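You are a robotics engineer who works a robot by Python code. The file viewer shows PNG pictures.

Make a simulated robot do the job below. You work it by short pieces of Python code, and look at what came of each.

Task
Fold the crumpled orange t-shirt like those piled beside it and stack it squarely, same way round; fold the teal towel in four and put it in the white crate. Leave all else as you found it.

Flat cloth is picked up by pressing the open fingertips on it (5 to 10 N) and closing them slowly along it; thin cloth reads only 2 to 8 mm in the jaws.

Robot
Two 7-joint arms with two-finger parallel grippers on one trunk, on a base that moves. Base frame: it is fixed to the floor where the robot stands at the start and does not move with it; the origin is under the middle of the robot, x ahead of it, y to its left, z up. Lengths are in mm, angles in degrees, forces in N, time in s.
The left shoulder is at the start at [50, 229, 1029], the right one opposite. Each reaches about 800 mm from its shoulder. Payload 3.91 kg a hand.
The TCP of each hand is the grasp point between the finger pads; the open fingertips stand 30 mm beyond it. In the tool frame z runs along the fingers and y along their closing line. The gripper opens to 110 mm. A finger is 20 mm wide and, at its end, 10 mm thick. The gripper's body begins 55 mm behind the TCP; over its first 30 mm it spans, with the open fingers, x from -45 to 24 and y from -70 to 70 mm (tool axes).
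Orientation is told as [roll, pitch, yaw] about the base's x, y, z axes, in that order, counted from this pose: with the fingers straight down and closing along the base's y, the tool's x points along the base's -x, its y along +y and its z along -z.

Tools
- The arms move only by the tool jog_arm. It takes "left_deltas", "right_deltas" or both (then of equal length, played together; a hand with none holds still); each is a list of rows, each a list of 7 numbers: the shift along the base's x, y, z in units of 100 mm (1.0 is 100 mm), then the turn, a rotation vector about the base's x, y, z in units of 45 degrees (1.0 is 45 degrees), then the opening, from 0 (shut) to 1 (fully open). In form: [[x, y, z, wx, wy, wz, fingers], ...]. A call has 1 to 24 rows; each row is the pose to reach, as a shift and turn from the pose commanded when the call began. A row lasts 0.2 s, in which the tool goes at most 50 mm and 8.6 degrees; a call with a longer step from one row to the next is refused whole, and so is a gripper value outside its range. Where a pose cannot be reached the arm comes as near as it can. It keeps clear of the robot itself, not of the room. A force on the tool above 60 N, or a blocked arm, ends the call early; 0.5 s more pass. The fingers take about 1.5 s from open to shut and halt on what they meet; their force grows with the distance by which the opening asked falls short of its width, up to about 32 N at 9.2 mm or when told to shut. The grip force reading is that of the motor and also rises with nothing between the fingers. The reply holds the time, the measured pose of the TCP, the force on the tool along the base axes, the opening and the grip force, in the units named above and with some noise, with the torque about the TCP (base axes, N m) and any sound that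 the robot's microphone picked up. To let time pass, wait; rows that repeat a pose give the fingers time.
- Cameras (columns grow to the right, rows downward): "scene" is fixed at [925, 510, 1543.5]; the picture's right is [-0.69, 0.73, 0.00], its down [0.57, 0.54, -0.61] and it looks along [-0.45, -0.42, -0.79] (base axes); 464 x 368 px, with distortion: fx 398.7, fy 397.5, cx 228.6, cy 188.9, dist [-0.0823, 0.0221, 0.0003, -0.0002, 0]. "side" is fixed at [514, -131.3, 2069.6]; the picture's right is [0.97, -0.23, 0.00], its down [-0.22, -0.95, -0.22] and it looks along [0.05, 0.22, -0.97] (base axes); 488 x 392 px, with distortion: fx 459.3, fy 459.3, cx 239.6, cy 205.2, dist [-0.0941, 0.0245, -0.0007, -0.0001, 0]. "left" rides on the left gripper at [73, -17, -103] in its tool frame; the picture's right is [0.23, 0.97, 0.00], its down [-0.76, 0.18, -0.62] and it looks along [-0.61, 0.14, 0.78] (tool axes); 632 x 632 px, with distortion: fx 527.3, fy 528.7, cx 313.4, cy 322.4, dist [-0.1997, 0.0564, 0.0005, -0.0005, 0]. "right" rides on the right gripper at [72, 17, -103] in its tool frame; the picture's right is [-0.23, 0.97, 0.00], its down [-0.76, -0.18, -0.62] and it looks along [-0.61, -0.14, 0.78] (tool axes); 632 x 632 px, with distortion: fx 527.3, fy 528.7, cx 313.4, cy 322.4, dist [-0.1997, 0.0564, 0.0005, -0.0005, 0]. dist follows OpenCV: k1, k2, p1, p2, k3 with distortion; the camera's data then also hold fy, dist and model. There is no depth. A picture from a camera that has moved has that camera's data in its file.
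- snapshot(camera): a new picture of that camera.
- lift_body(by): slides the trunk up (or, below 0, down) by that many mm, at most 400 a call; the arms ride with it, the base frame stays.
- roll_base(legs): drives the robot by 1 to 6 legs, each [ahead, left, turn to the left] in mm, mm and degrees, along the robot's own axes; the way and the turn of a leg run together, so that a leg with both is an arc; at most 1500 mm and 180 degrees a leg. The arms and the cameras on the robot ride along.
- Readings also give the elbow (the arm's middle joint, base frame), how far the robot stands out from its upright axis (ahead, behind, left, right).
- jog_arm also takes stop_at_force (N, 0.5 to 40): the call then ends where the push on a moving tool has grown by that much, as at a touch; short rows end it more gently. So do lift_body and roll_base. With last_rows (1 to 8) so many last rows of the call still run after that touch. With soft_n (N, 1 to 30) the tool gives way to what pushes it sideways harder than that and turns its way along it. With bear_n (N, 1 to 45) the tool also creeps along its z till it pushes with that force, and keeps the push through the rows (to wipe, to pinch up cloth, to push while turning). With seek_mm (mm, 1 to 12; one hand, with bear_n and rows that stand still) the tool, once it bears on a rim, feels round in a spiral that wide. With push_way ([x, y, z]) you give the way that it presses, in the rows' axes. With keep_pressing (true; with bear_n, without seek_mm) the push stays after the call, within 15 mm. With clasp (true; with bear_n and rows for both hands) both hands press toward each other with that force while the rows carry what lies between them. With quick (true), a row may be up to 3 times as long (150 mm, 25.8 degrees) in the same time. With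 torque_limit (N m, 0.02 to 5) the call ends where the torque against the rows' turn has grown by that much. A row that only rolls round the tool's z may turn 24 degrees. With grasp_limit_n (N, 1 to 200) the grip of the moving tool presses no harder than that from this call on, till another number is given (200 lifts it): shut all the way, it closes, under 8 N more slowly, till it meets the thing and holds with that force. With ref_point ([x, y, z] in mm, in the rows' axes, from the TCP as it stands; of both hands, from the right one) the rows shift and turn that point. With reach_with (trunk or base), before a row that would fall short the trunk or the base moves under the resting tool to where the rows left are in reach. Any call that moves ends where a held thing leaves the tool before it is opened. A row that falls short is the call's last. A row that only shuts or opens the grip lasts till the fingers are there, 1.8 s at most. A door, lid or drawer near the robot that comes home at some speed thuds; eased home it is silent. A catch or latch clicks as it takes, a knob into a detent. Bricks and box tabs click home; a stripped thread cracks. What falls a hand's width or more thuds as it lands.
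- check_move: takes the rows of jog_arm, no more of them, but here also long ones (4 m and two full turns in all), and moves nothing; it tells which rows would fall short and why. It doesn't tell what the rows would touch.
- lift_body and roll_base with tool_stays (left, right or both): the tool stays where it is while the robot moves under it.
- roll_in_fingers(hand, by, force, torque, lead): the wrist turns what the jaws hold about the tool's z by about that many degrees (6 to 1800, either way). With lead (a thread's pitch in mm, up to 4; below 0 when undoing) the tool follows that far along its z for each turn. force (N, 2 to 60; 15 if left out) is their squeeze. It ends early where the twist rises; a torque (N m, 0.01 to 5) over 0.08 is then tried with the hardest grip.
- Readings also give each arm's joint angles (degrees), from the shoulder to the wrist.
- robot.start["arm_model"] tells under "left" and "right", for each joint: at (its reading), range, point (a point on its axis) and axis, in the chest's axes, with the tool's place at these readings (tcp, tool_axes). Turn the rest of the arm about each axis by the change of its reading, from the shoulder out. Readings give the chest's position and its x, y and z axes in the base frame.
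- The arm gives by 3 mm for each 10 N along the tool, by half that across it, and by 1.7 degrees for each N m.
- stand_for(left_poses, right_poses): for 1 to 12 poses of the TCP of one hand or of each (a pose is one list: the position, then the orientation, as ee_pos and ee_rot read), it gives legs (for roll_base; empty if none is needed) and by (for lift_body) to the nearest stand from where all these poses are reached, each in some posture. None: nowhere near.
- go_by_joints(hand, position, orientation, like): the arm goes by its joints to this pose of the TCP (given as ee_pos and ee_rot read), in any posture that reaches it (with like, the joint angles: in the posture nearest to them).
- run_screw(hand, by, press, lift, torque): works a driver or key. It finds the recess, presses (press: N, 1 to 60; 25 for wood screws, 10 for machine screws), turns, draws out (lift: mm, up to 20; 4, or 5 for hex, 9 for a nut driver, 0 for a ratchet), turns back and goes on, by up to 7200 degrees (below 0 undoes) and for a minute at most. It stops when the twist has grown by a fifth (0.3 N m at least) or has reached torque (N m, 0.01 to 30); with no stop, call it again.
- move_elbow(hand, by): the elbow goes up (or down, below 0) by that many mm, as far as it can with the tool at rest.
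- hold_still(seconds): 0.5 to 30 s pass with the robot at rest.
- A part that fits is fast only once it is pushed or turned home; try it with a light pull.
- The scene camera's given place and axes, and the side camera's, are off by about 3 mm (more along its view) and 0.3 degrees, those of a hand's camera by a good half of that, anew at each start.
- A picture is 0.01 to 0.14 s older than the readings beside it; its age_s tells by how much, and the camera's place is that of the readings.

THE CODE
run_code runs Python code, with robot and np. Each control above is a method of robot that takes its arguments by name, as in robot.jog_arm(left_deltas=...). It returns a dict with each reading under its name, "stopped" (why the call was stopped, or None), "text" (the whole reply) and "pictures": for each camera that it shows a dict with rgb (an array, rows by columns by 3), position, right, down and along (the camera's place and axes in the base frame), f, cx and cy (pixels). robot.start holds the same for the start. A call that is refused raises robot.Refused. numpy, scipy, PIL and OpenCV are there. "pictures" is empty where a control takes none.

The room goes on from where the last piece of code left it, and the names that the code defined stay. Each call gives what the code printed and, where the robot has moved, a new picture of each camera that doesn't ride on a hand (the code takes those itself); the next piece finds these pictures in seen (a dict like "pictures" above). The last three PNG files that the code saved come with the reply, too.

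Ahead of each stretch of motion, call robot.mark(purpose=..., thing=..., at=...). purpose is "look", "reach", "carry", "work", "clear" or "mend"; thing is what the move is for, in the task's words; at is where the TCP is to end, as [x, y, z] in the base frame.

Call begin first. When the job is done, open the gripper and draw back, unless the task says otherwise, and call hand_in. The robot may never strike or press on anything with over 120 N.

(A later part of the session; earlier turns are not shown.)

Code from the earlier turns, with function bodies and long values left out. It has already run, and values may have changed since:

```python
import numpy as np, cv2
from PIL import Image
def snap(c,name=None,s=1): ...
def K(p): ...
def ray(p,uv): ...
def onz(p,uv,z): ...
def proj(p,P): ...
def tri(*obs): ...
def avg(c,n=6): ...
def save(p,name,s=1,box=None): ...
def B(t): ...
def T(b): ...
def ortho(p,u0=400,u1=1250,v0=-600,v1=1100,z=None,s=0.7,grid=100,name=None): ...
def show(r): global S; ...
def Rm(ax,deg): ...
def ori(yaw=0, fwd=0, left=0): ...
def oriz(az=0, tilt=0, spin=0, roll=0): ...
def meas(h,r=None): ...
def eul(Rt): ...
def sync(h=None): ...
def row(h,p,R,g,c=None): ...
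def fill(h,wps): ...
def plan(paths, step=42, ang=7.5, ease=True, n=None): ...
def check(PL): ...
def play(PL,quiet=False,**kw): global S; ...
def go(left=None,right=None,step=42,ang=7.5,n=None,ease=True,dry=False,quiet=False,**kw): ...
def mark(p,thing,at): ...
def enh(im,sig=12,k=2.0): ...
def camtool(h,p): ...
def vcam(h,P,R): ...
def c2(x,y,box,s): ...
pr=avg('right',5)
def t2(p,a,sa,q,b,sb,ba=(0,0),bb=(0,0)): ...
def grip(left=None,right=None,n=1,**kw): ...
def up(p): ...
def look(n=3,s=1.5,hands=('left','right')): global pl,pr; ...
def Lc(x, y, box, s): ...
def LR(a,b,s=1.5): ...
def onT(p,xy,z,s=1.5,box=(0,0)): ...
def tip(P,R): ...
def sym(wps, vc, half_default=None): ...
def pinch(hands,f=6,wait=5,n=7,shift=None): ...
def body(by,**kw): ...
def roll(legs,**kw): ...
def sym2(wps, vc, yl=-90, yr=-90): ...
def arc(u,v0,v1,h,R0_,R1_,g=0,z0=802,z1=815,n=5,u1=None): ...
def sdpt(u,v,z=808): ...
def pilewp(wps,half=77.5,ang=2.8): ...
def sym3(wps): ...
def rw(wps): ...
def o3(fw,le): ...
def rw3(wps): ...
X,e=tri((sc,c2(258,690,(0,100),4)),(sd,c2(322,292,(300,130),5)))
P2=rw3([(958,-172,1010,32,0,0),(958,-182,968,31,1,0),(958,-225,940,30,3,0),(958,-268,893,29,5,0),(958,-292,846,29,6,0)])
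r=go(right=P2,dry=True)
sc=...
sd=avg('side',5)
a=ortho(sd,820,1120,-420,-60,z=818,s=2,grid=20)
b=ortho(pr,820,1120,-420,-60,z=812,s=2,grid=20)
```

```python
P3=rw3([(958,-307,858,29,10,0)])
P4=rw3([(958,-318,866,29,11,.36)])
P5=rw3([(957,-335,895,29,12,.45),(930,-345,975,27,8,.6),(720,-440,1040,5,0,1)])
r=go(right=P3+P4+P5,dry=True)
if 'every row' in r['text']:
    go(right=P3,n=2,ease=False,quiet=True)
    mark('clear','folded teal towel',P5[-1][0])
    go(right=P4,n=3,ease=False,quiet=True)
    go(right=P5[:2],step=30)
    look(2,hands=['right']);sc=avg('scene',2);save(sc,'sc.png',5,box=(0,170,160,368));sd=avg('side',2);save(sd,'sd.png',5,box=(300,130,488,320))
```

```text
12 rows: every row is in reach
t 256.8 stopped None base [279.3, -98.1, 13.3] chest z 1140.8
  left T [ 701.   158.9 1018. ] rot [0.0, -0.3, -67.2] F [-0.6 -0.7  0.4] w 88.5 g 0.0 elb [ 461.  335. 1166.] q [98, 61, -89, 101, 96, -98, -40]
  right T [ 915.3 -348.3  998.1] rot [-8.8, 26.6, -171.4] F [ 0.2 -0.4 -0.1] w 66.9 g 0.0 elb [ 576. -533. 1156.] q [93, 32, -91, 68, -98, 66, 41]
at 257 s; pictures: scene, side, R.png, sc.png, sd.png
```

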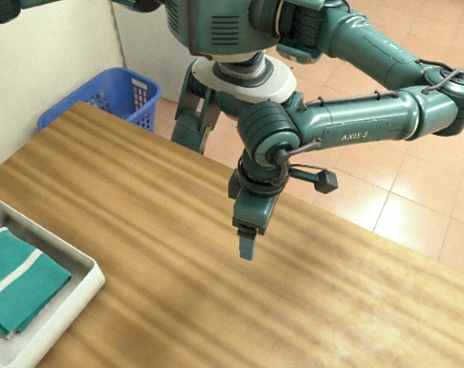

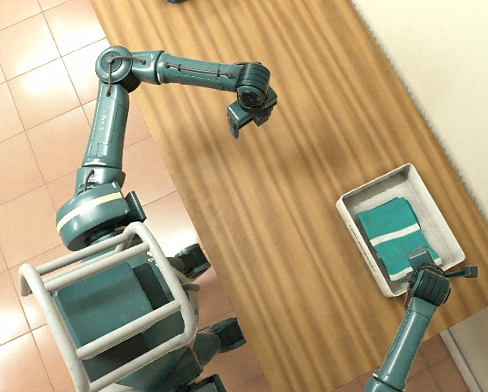

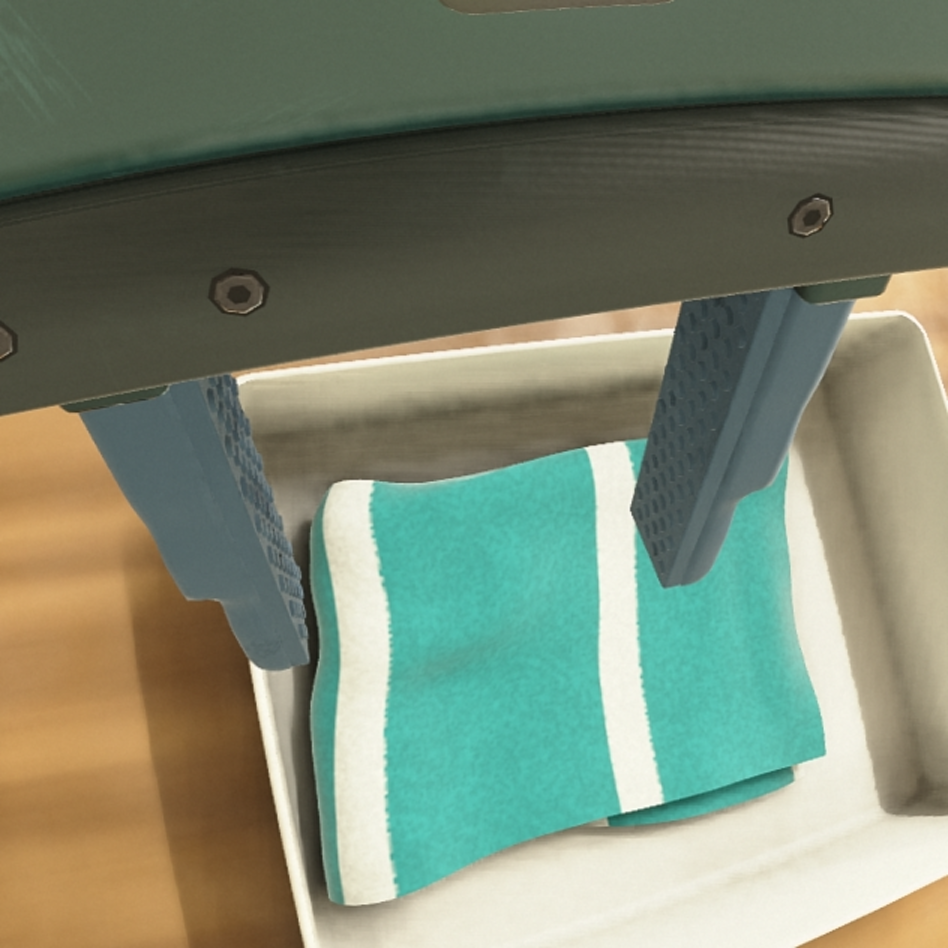

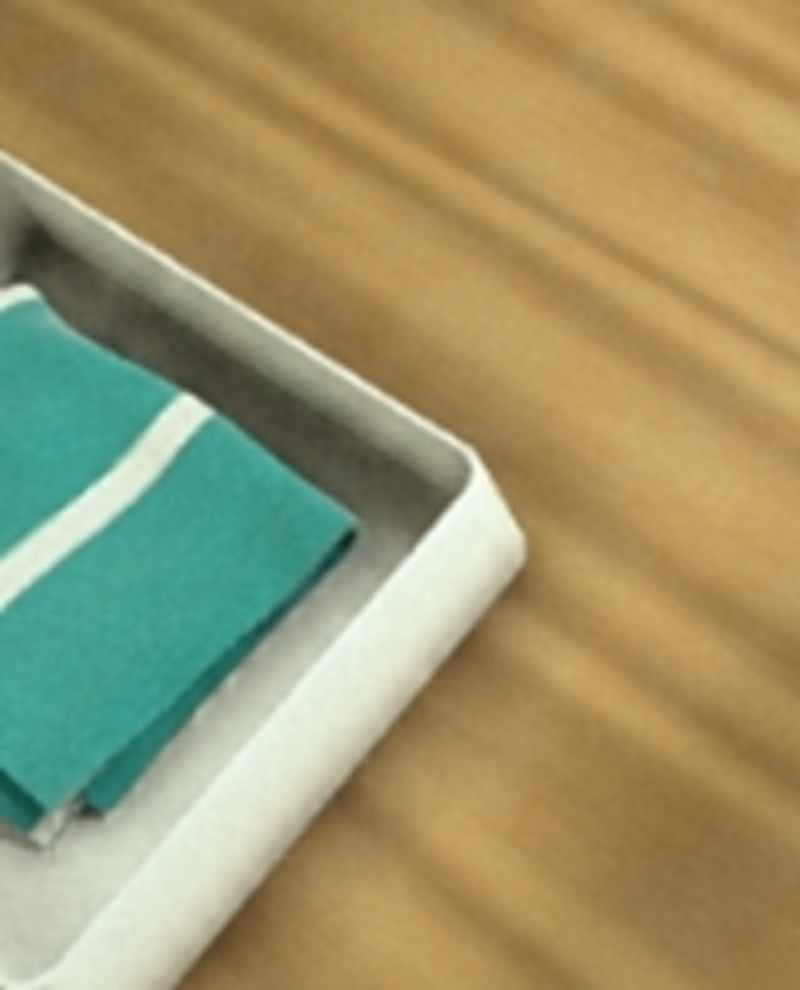

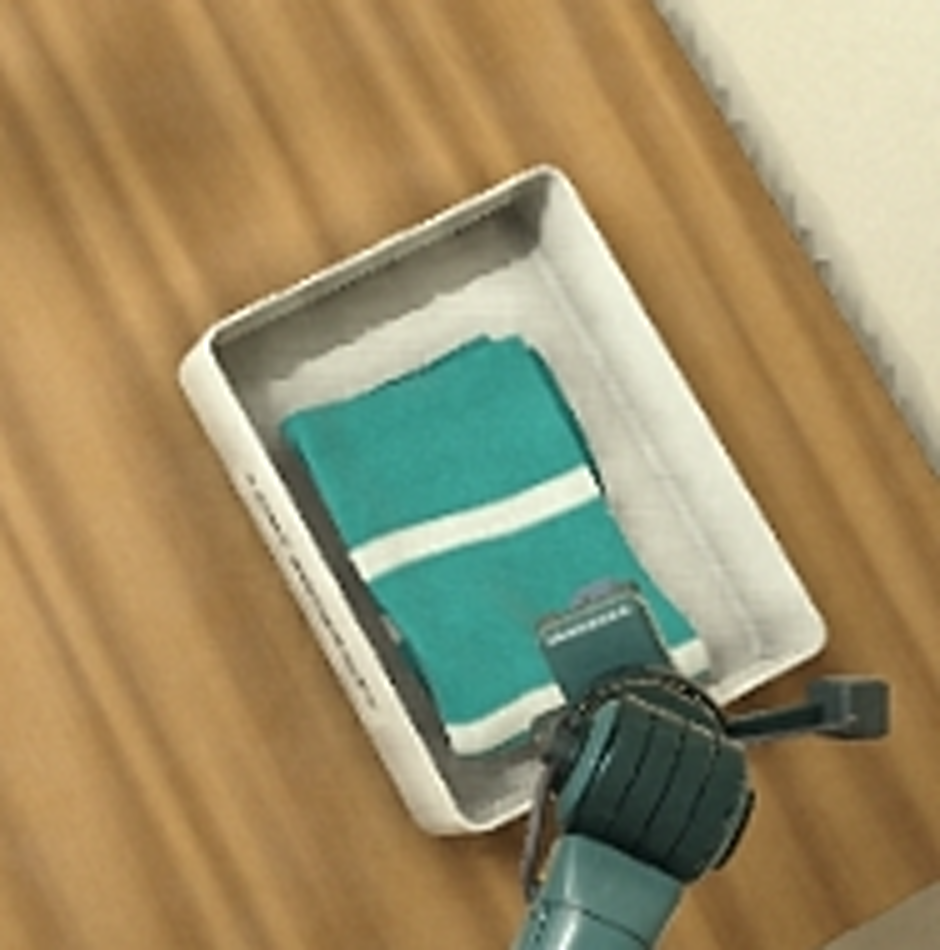

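```python
sd=avg('side',10);pr=avg('right',6);sc=avg('scene',10)
a=ortho(sd,840,1080,-400,-100,z=820,s=2.4,grid=20);b=ortho(pr,840,1080,-400,-100,z=815,s=2.4,grid=20);c=ortho(sc,840,1080,-400,-100,z=820,s=2.4,grid=20)
Image.fromarray(np.hstack([a,b])).save('o.png');Image.fromarray(c).save('o2.png')
save(enh(sc['rgb'],5,1.4),'sc.png',10,box=(0,255,90,350))
```

```text
at 257 s; pictures: o.png, o2.png, sc.png
```

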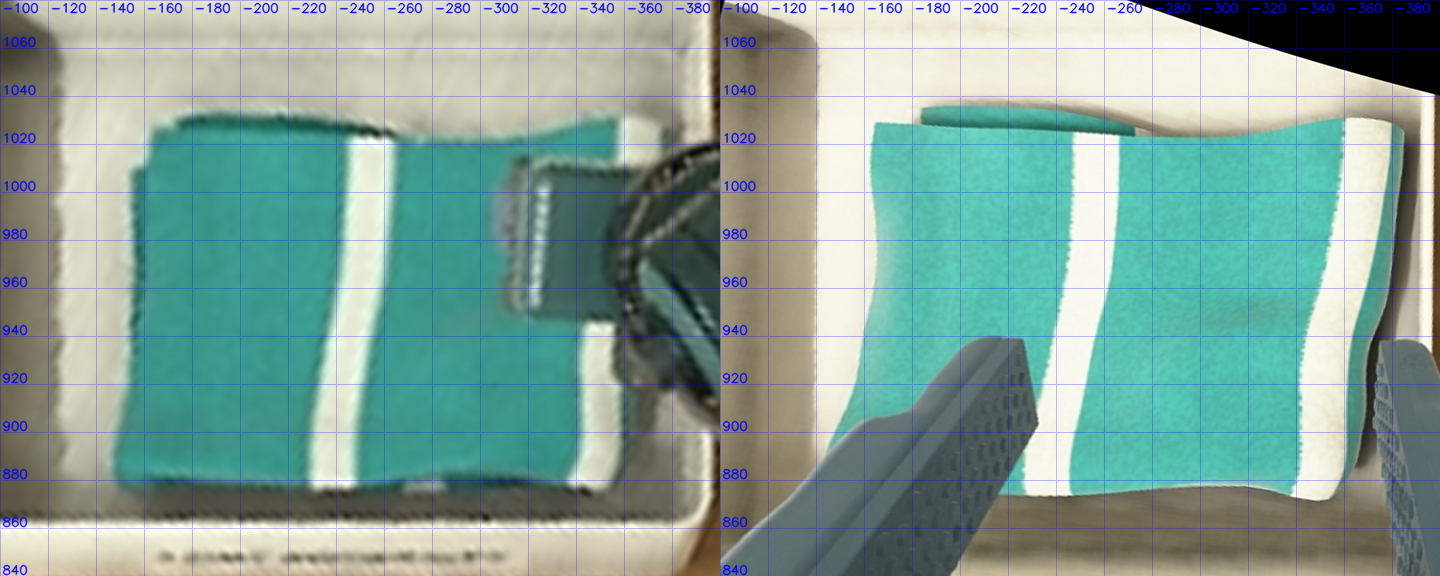

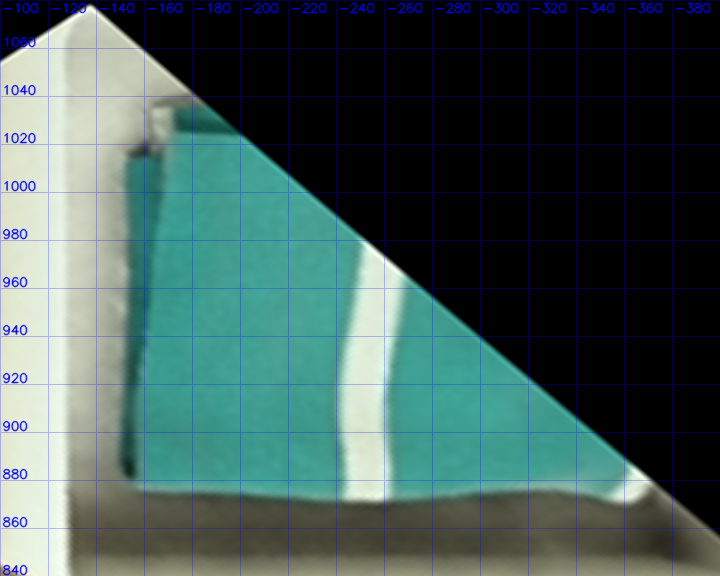

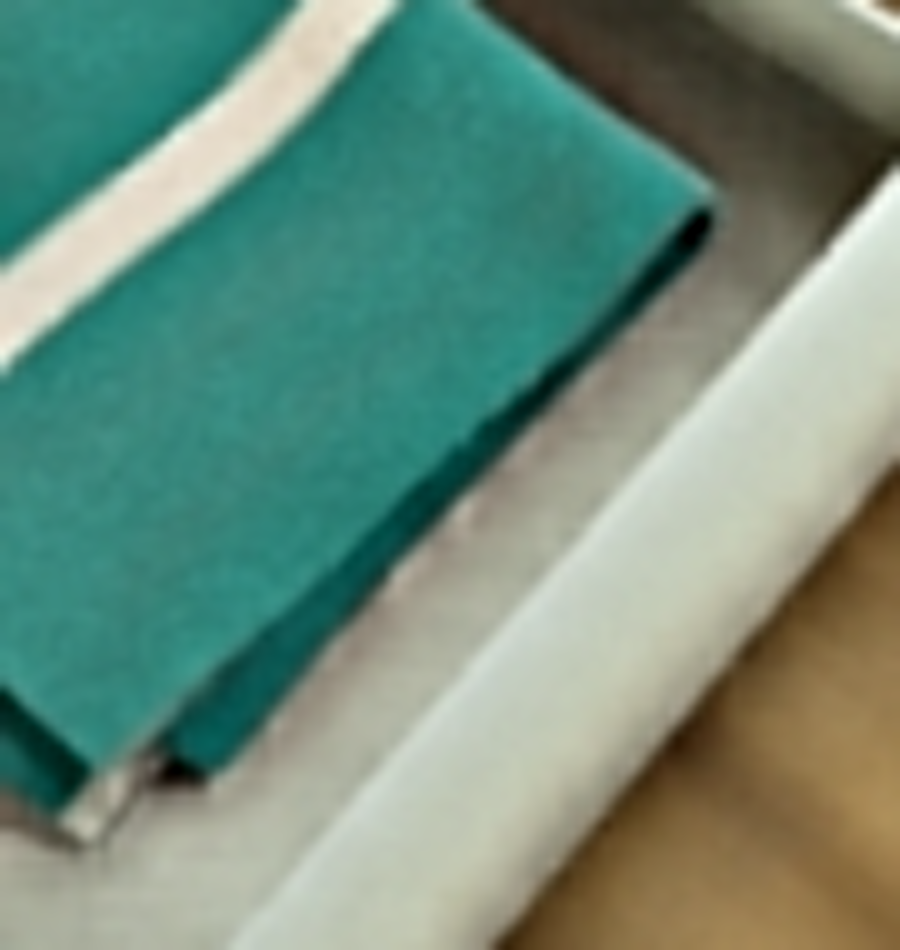

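```python
import inspect
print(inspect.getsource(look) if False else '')
ps = avg('side',4); pc = avg('scene',4)
look(3,hands=['right'])
from PIL import Image
Image.fromarray(ps['rgb'].astype(np.uint8)).resize((976,784),Image.LANCZOS).save('side.png')
Image.fromarray(pc['rgb'].astype(np.uint8)).resize((928,736),Image.LANCZOS).save('scene.png')
print(P5)
```

```text
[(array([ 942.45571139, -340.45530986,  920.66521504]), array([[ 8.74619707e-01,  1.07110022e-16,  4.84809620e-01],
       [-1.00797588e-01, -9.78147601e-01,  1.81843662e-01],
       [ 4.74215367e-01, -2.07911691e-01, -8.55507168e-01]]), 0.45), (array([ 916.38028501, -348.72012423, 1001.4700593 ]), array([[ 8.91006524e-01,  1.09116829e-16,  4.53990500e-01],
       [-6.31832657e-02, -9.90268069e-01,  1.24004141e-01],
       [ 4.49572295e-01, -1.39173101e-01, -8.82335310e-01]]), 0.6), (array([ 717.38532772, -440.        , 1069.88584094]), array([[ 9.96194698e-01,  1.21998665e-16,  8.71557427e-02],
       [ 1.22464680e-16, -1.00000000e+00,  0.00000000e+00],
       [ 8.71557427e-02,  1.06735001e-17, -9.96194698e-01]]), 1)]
at 257 s; pictures: R.png, side.png, scene.png
```

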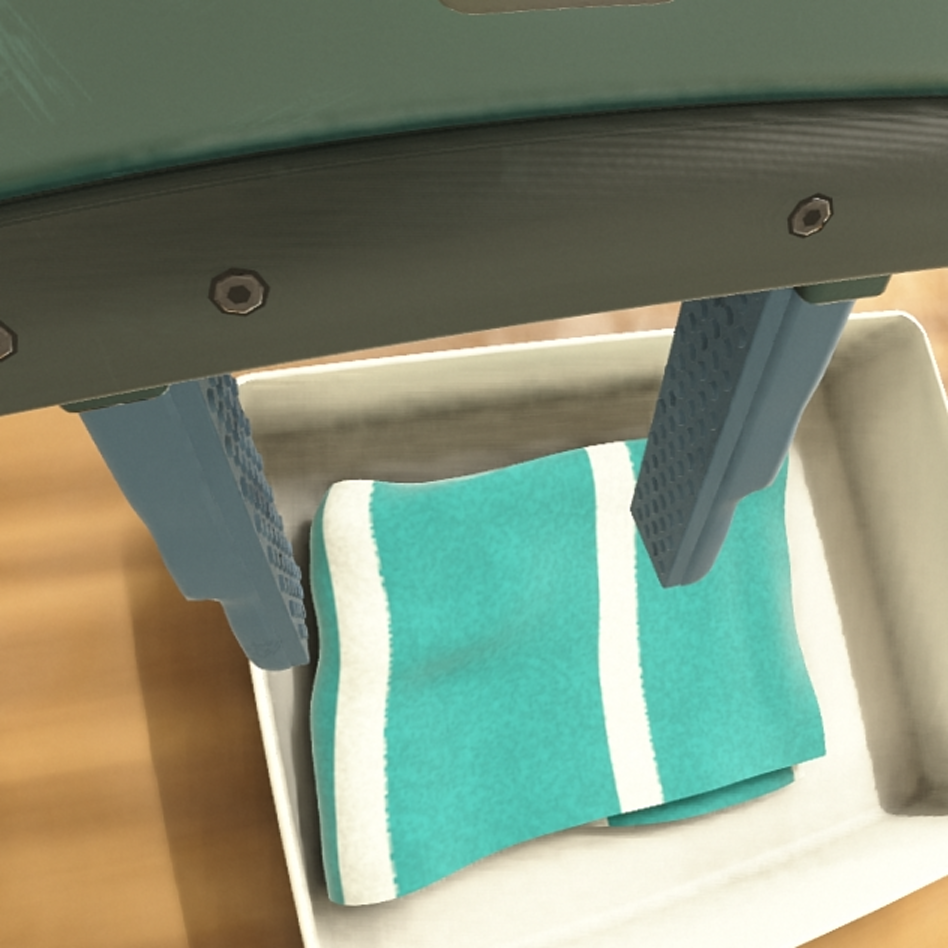

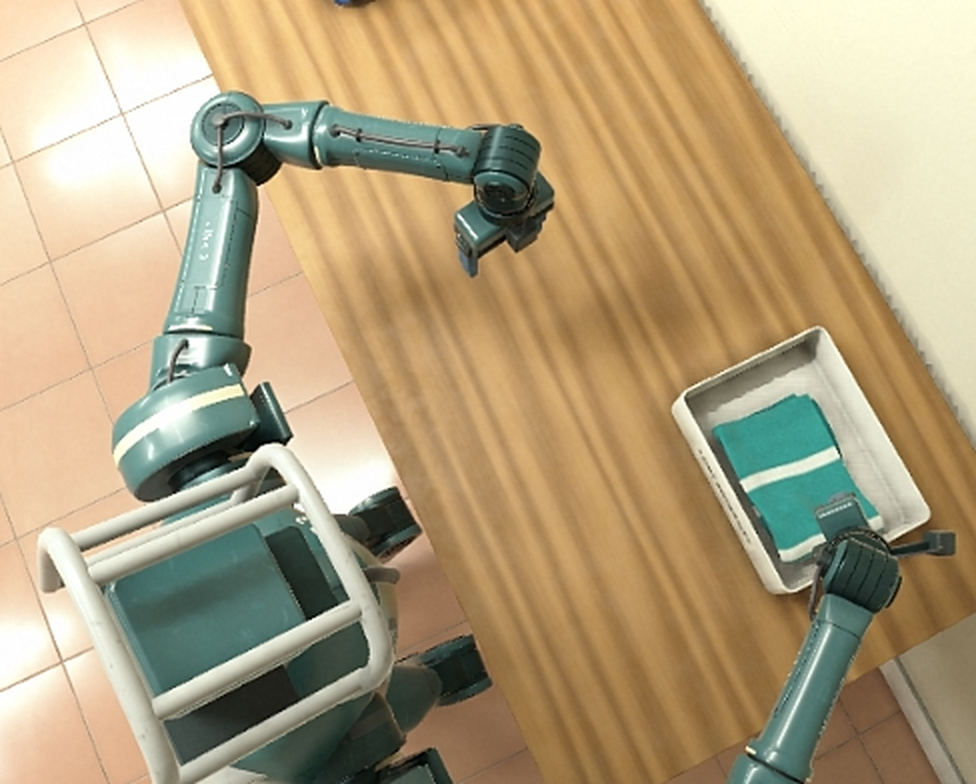

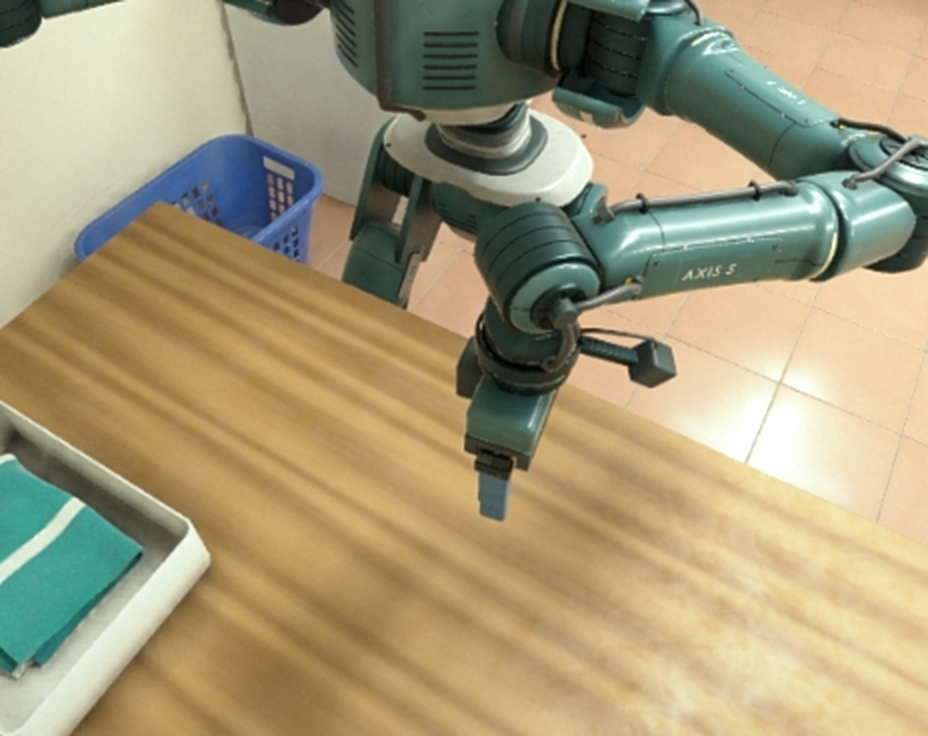

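```python
mark('clear','teal towel in the white crate',P5[2][0])
r=go(right=P5[2:])
ps = avg('side',4); pc = avg('scene',4)
look(3,hands=['left','right'])
Image.fromarray(ps['rgb'].astype(np.uint8)).resize((976,784),Image.LANCZOS).save('side.png')
ortho(ps,800,1120,-440,-60,z=815,s=3,grid=50,name='o.png')
```

```text
t 258.8 stopped None base [279.3, -98.1, 13.3] chest z 1141.6
  left T [ 701.1  159.1 1017.9] rot [-0.1, -0.3, -67.2] F [-0.  -0.6  0.5] w 88.5 g 0.0 elb [ 461.  335. 1166.] q [98, 61, -89, 101, 96, -97, -40]
  right T [ 716.1 -439.  1066.9] rot [0.2, 5.1, -167.2] F [ 0.2 -0.   0.2] w 109.8 g 0.1 elb [ 481. -636. 1192.] q [106, 58, -90, 102, -82, 98, 45]
at 259 s; pictures: scene, side, R.png, side.png, o.png
```

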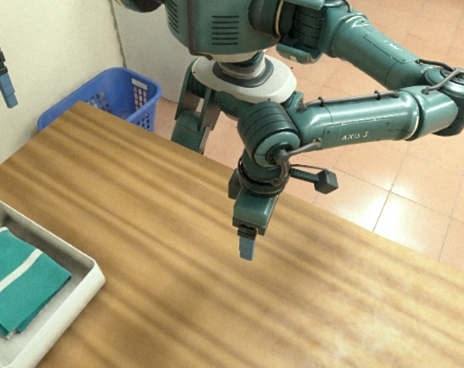

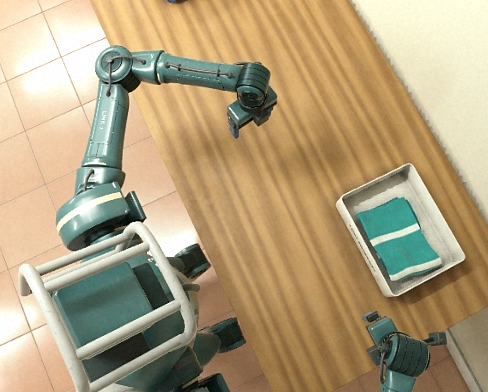

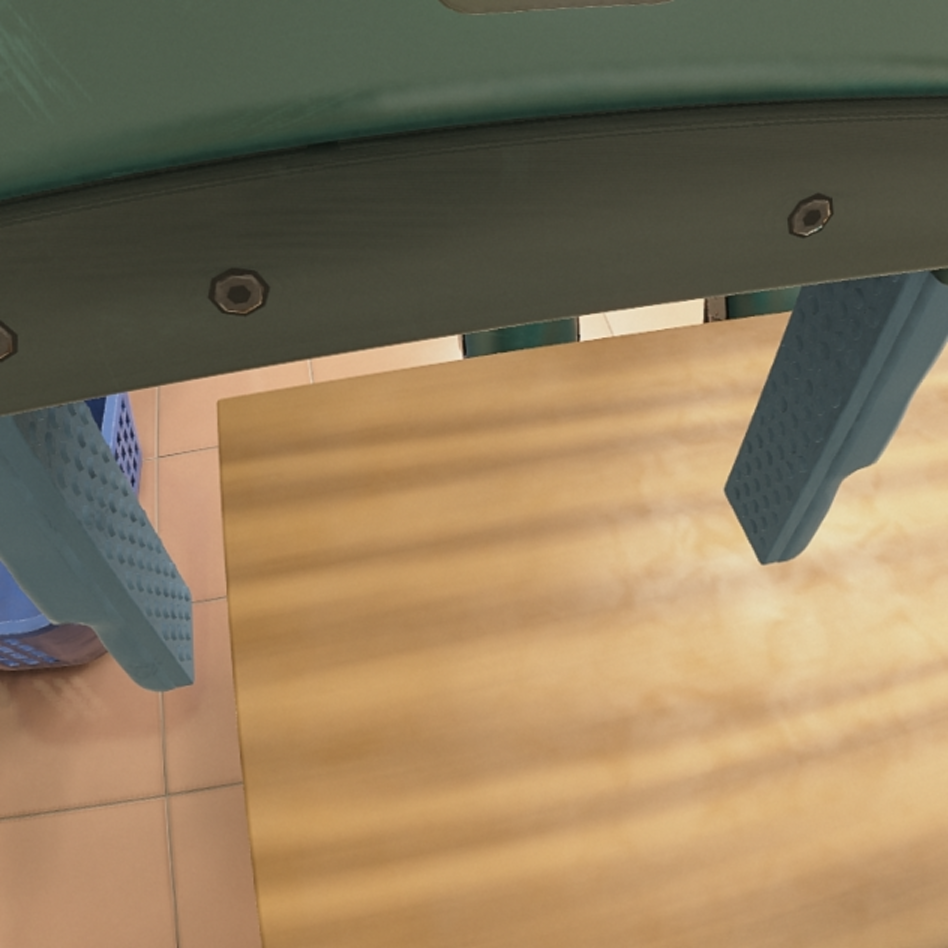

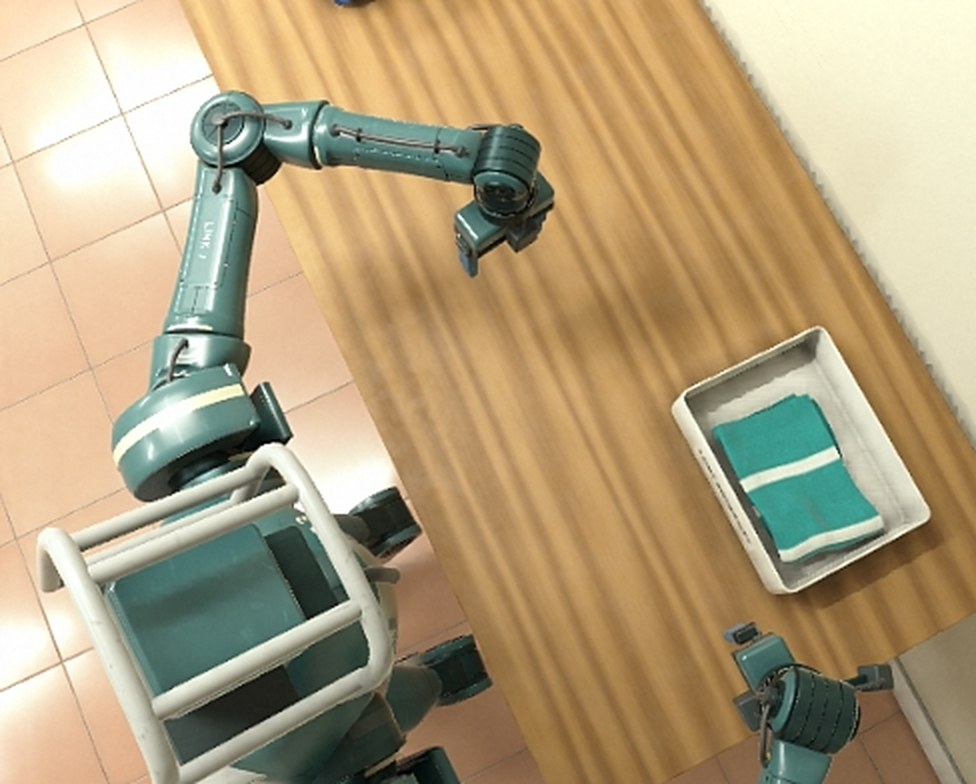

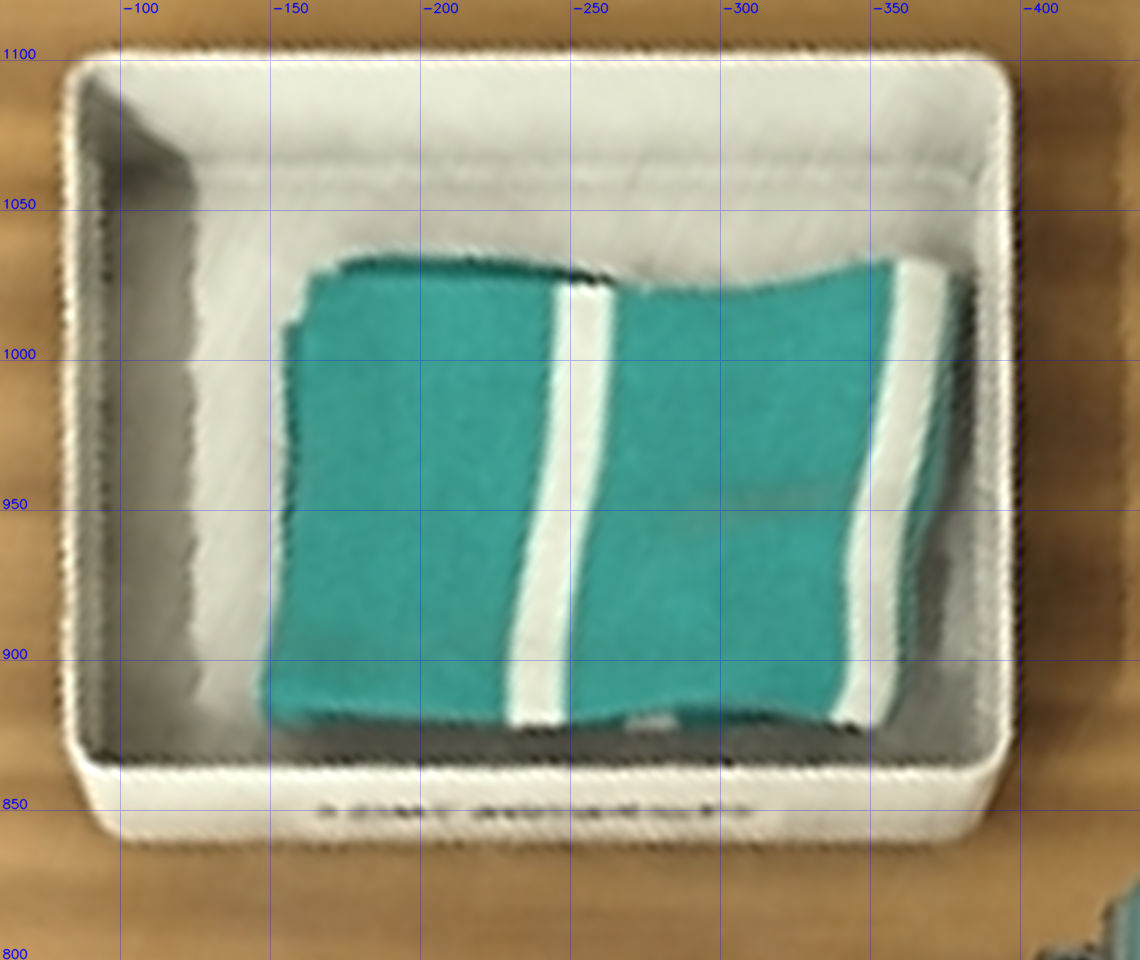

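Request:
hand_in()

```text
Handed in.
```

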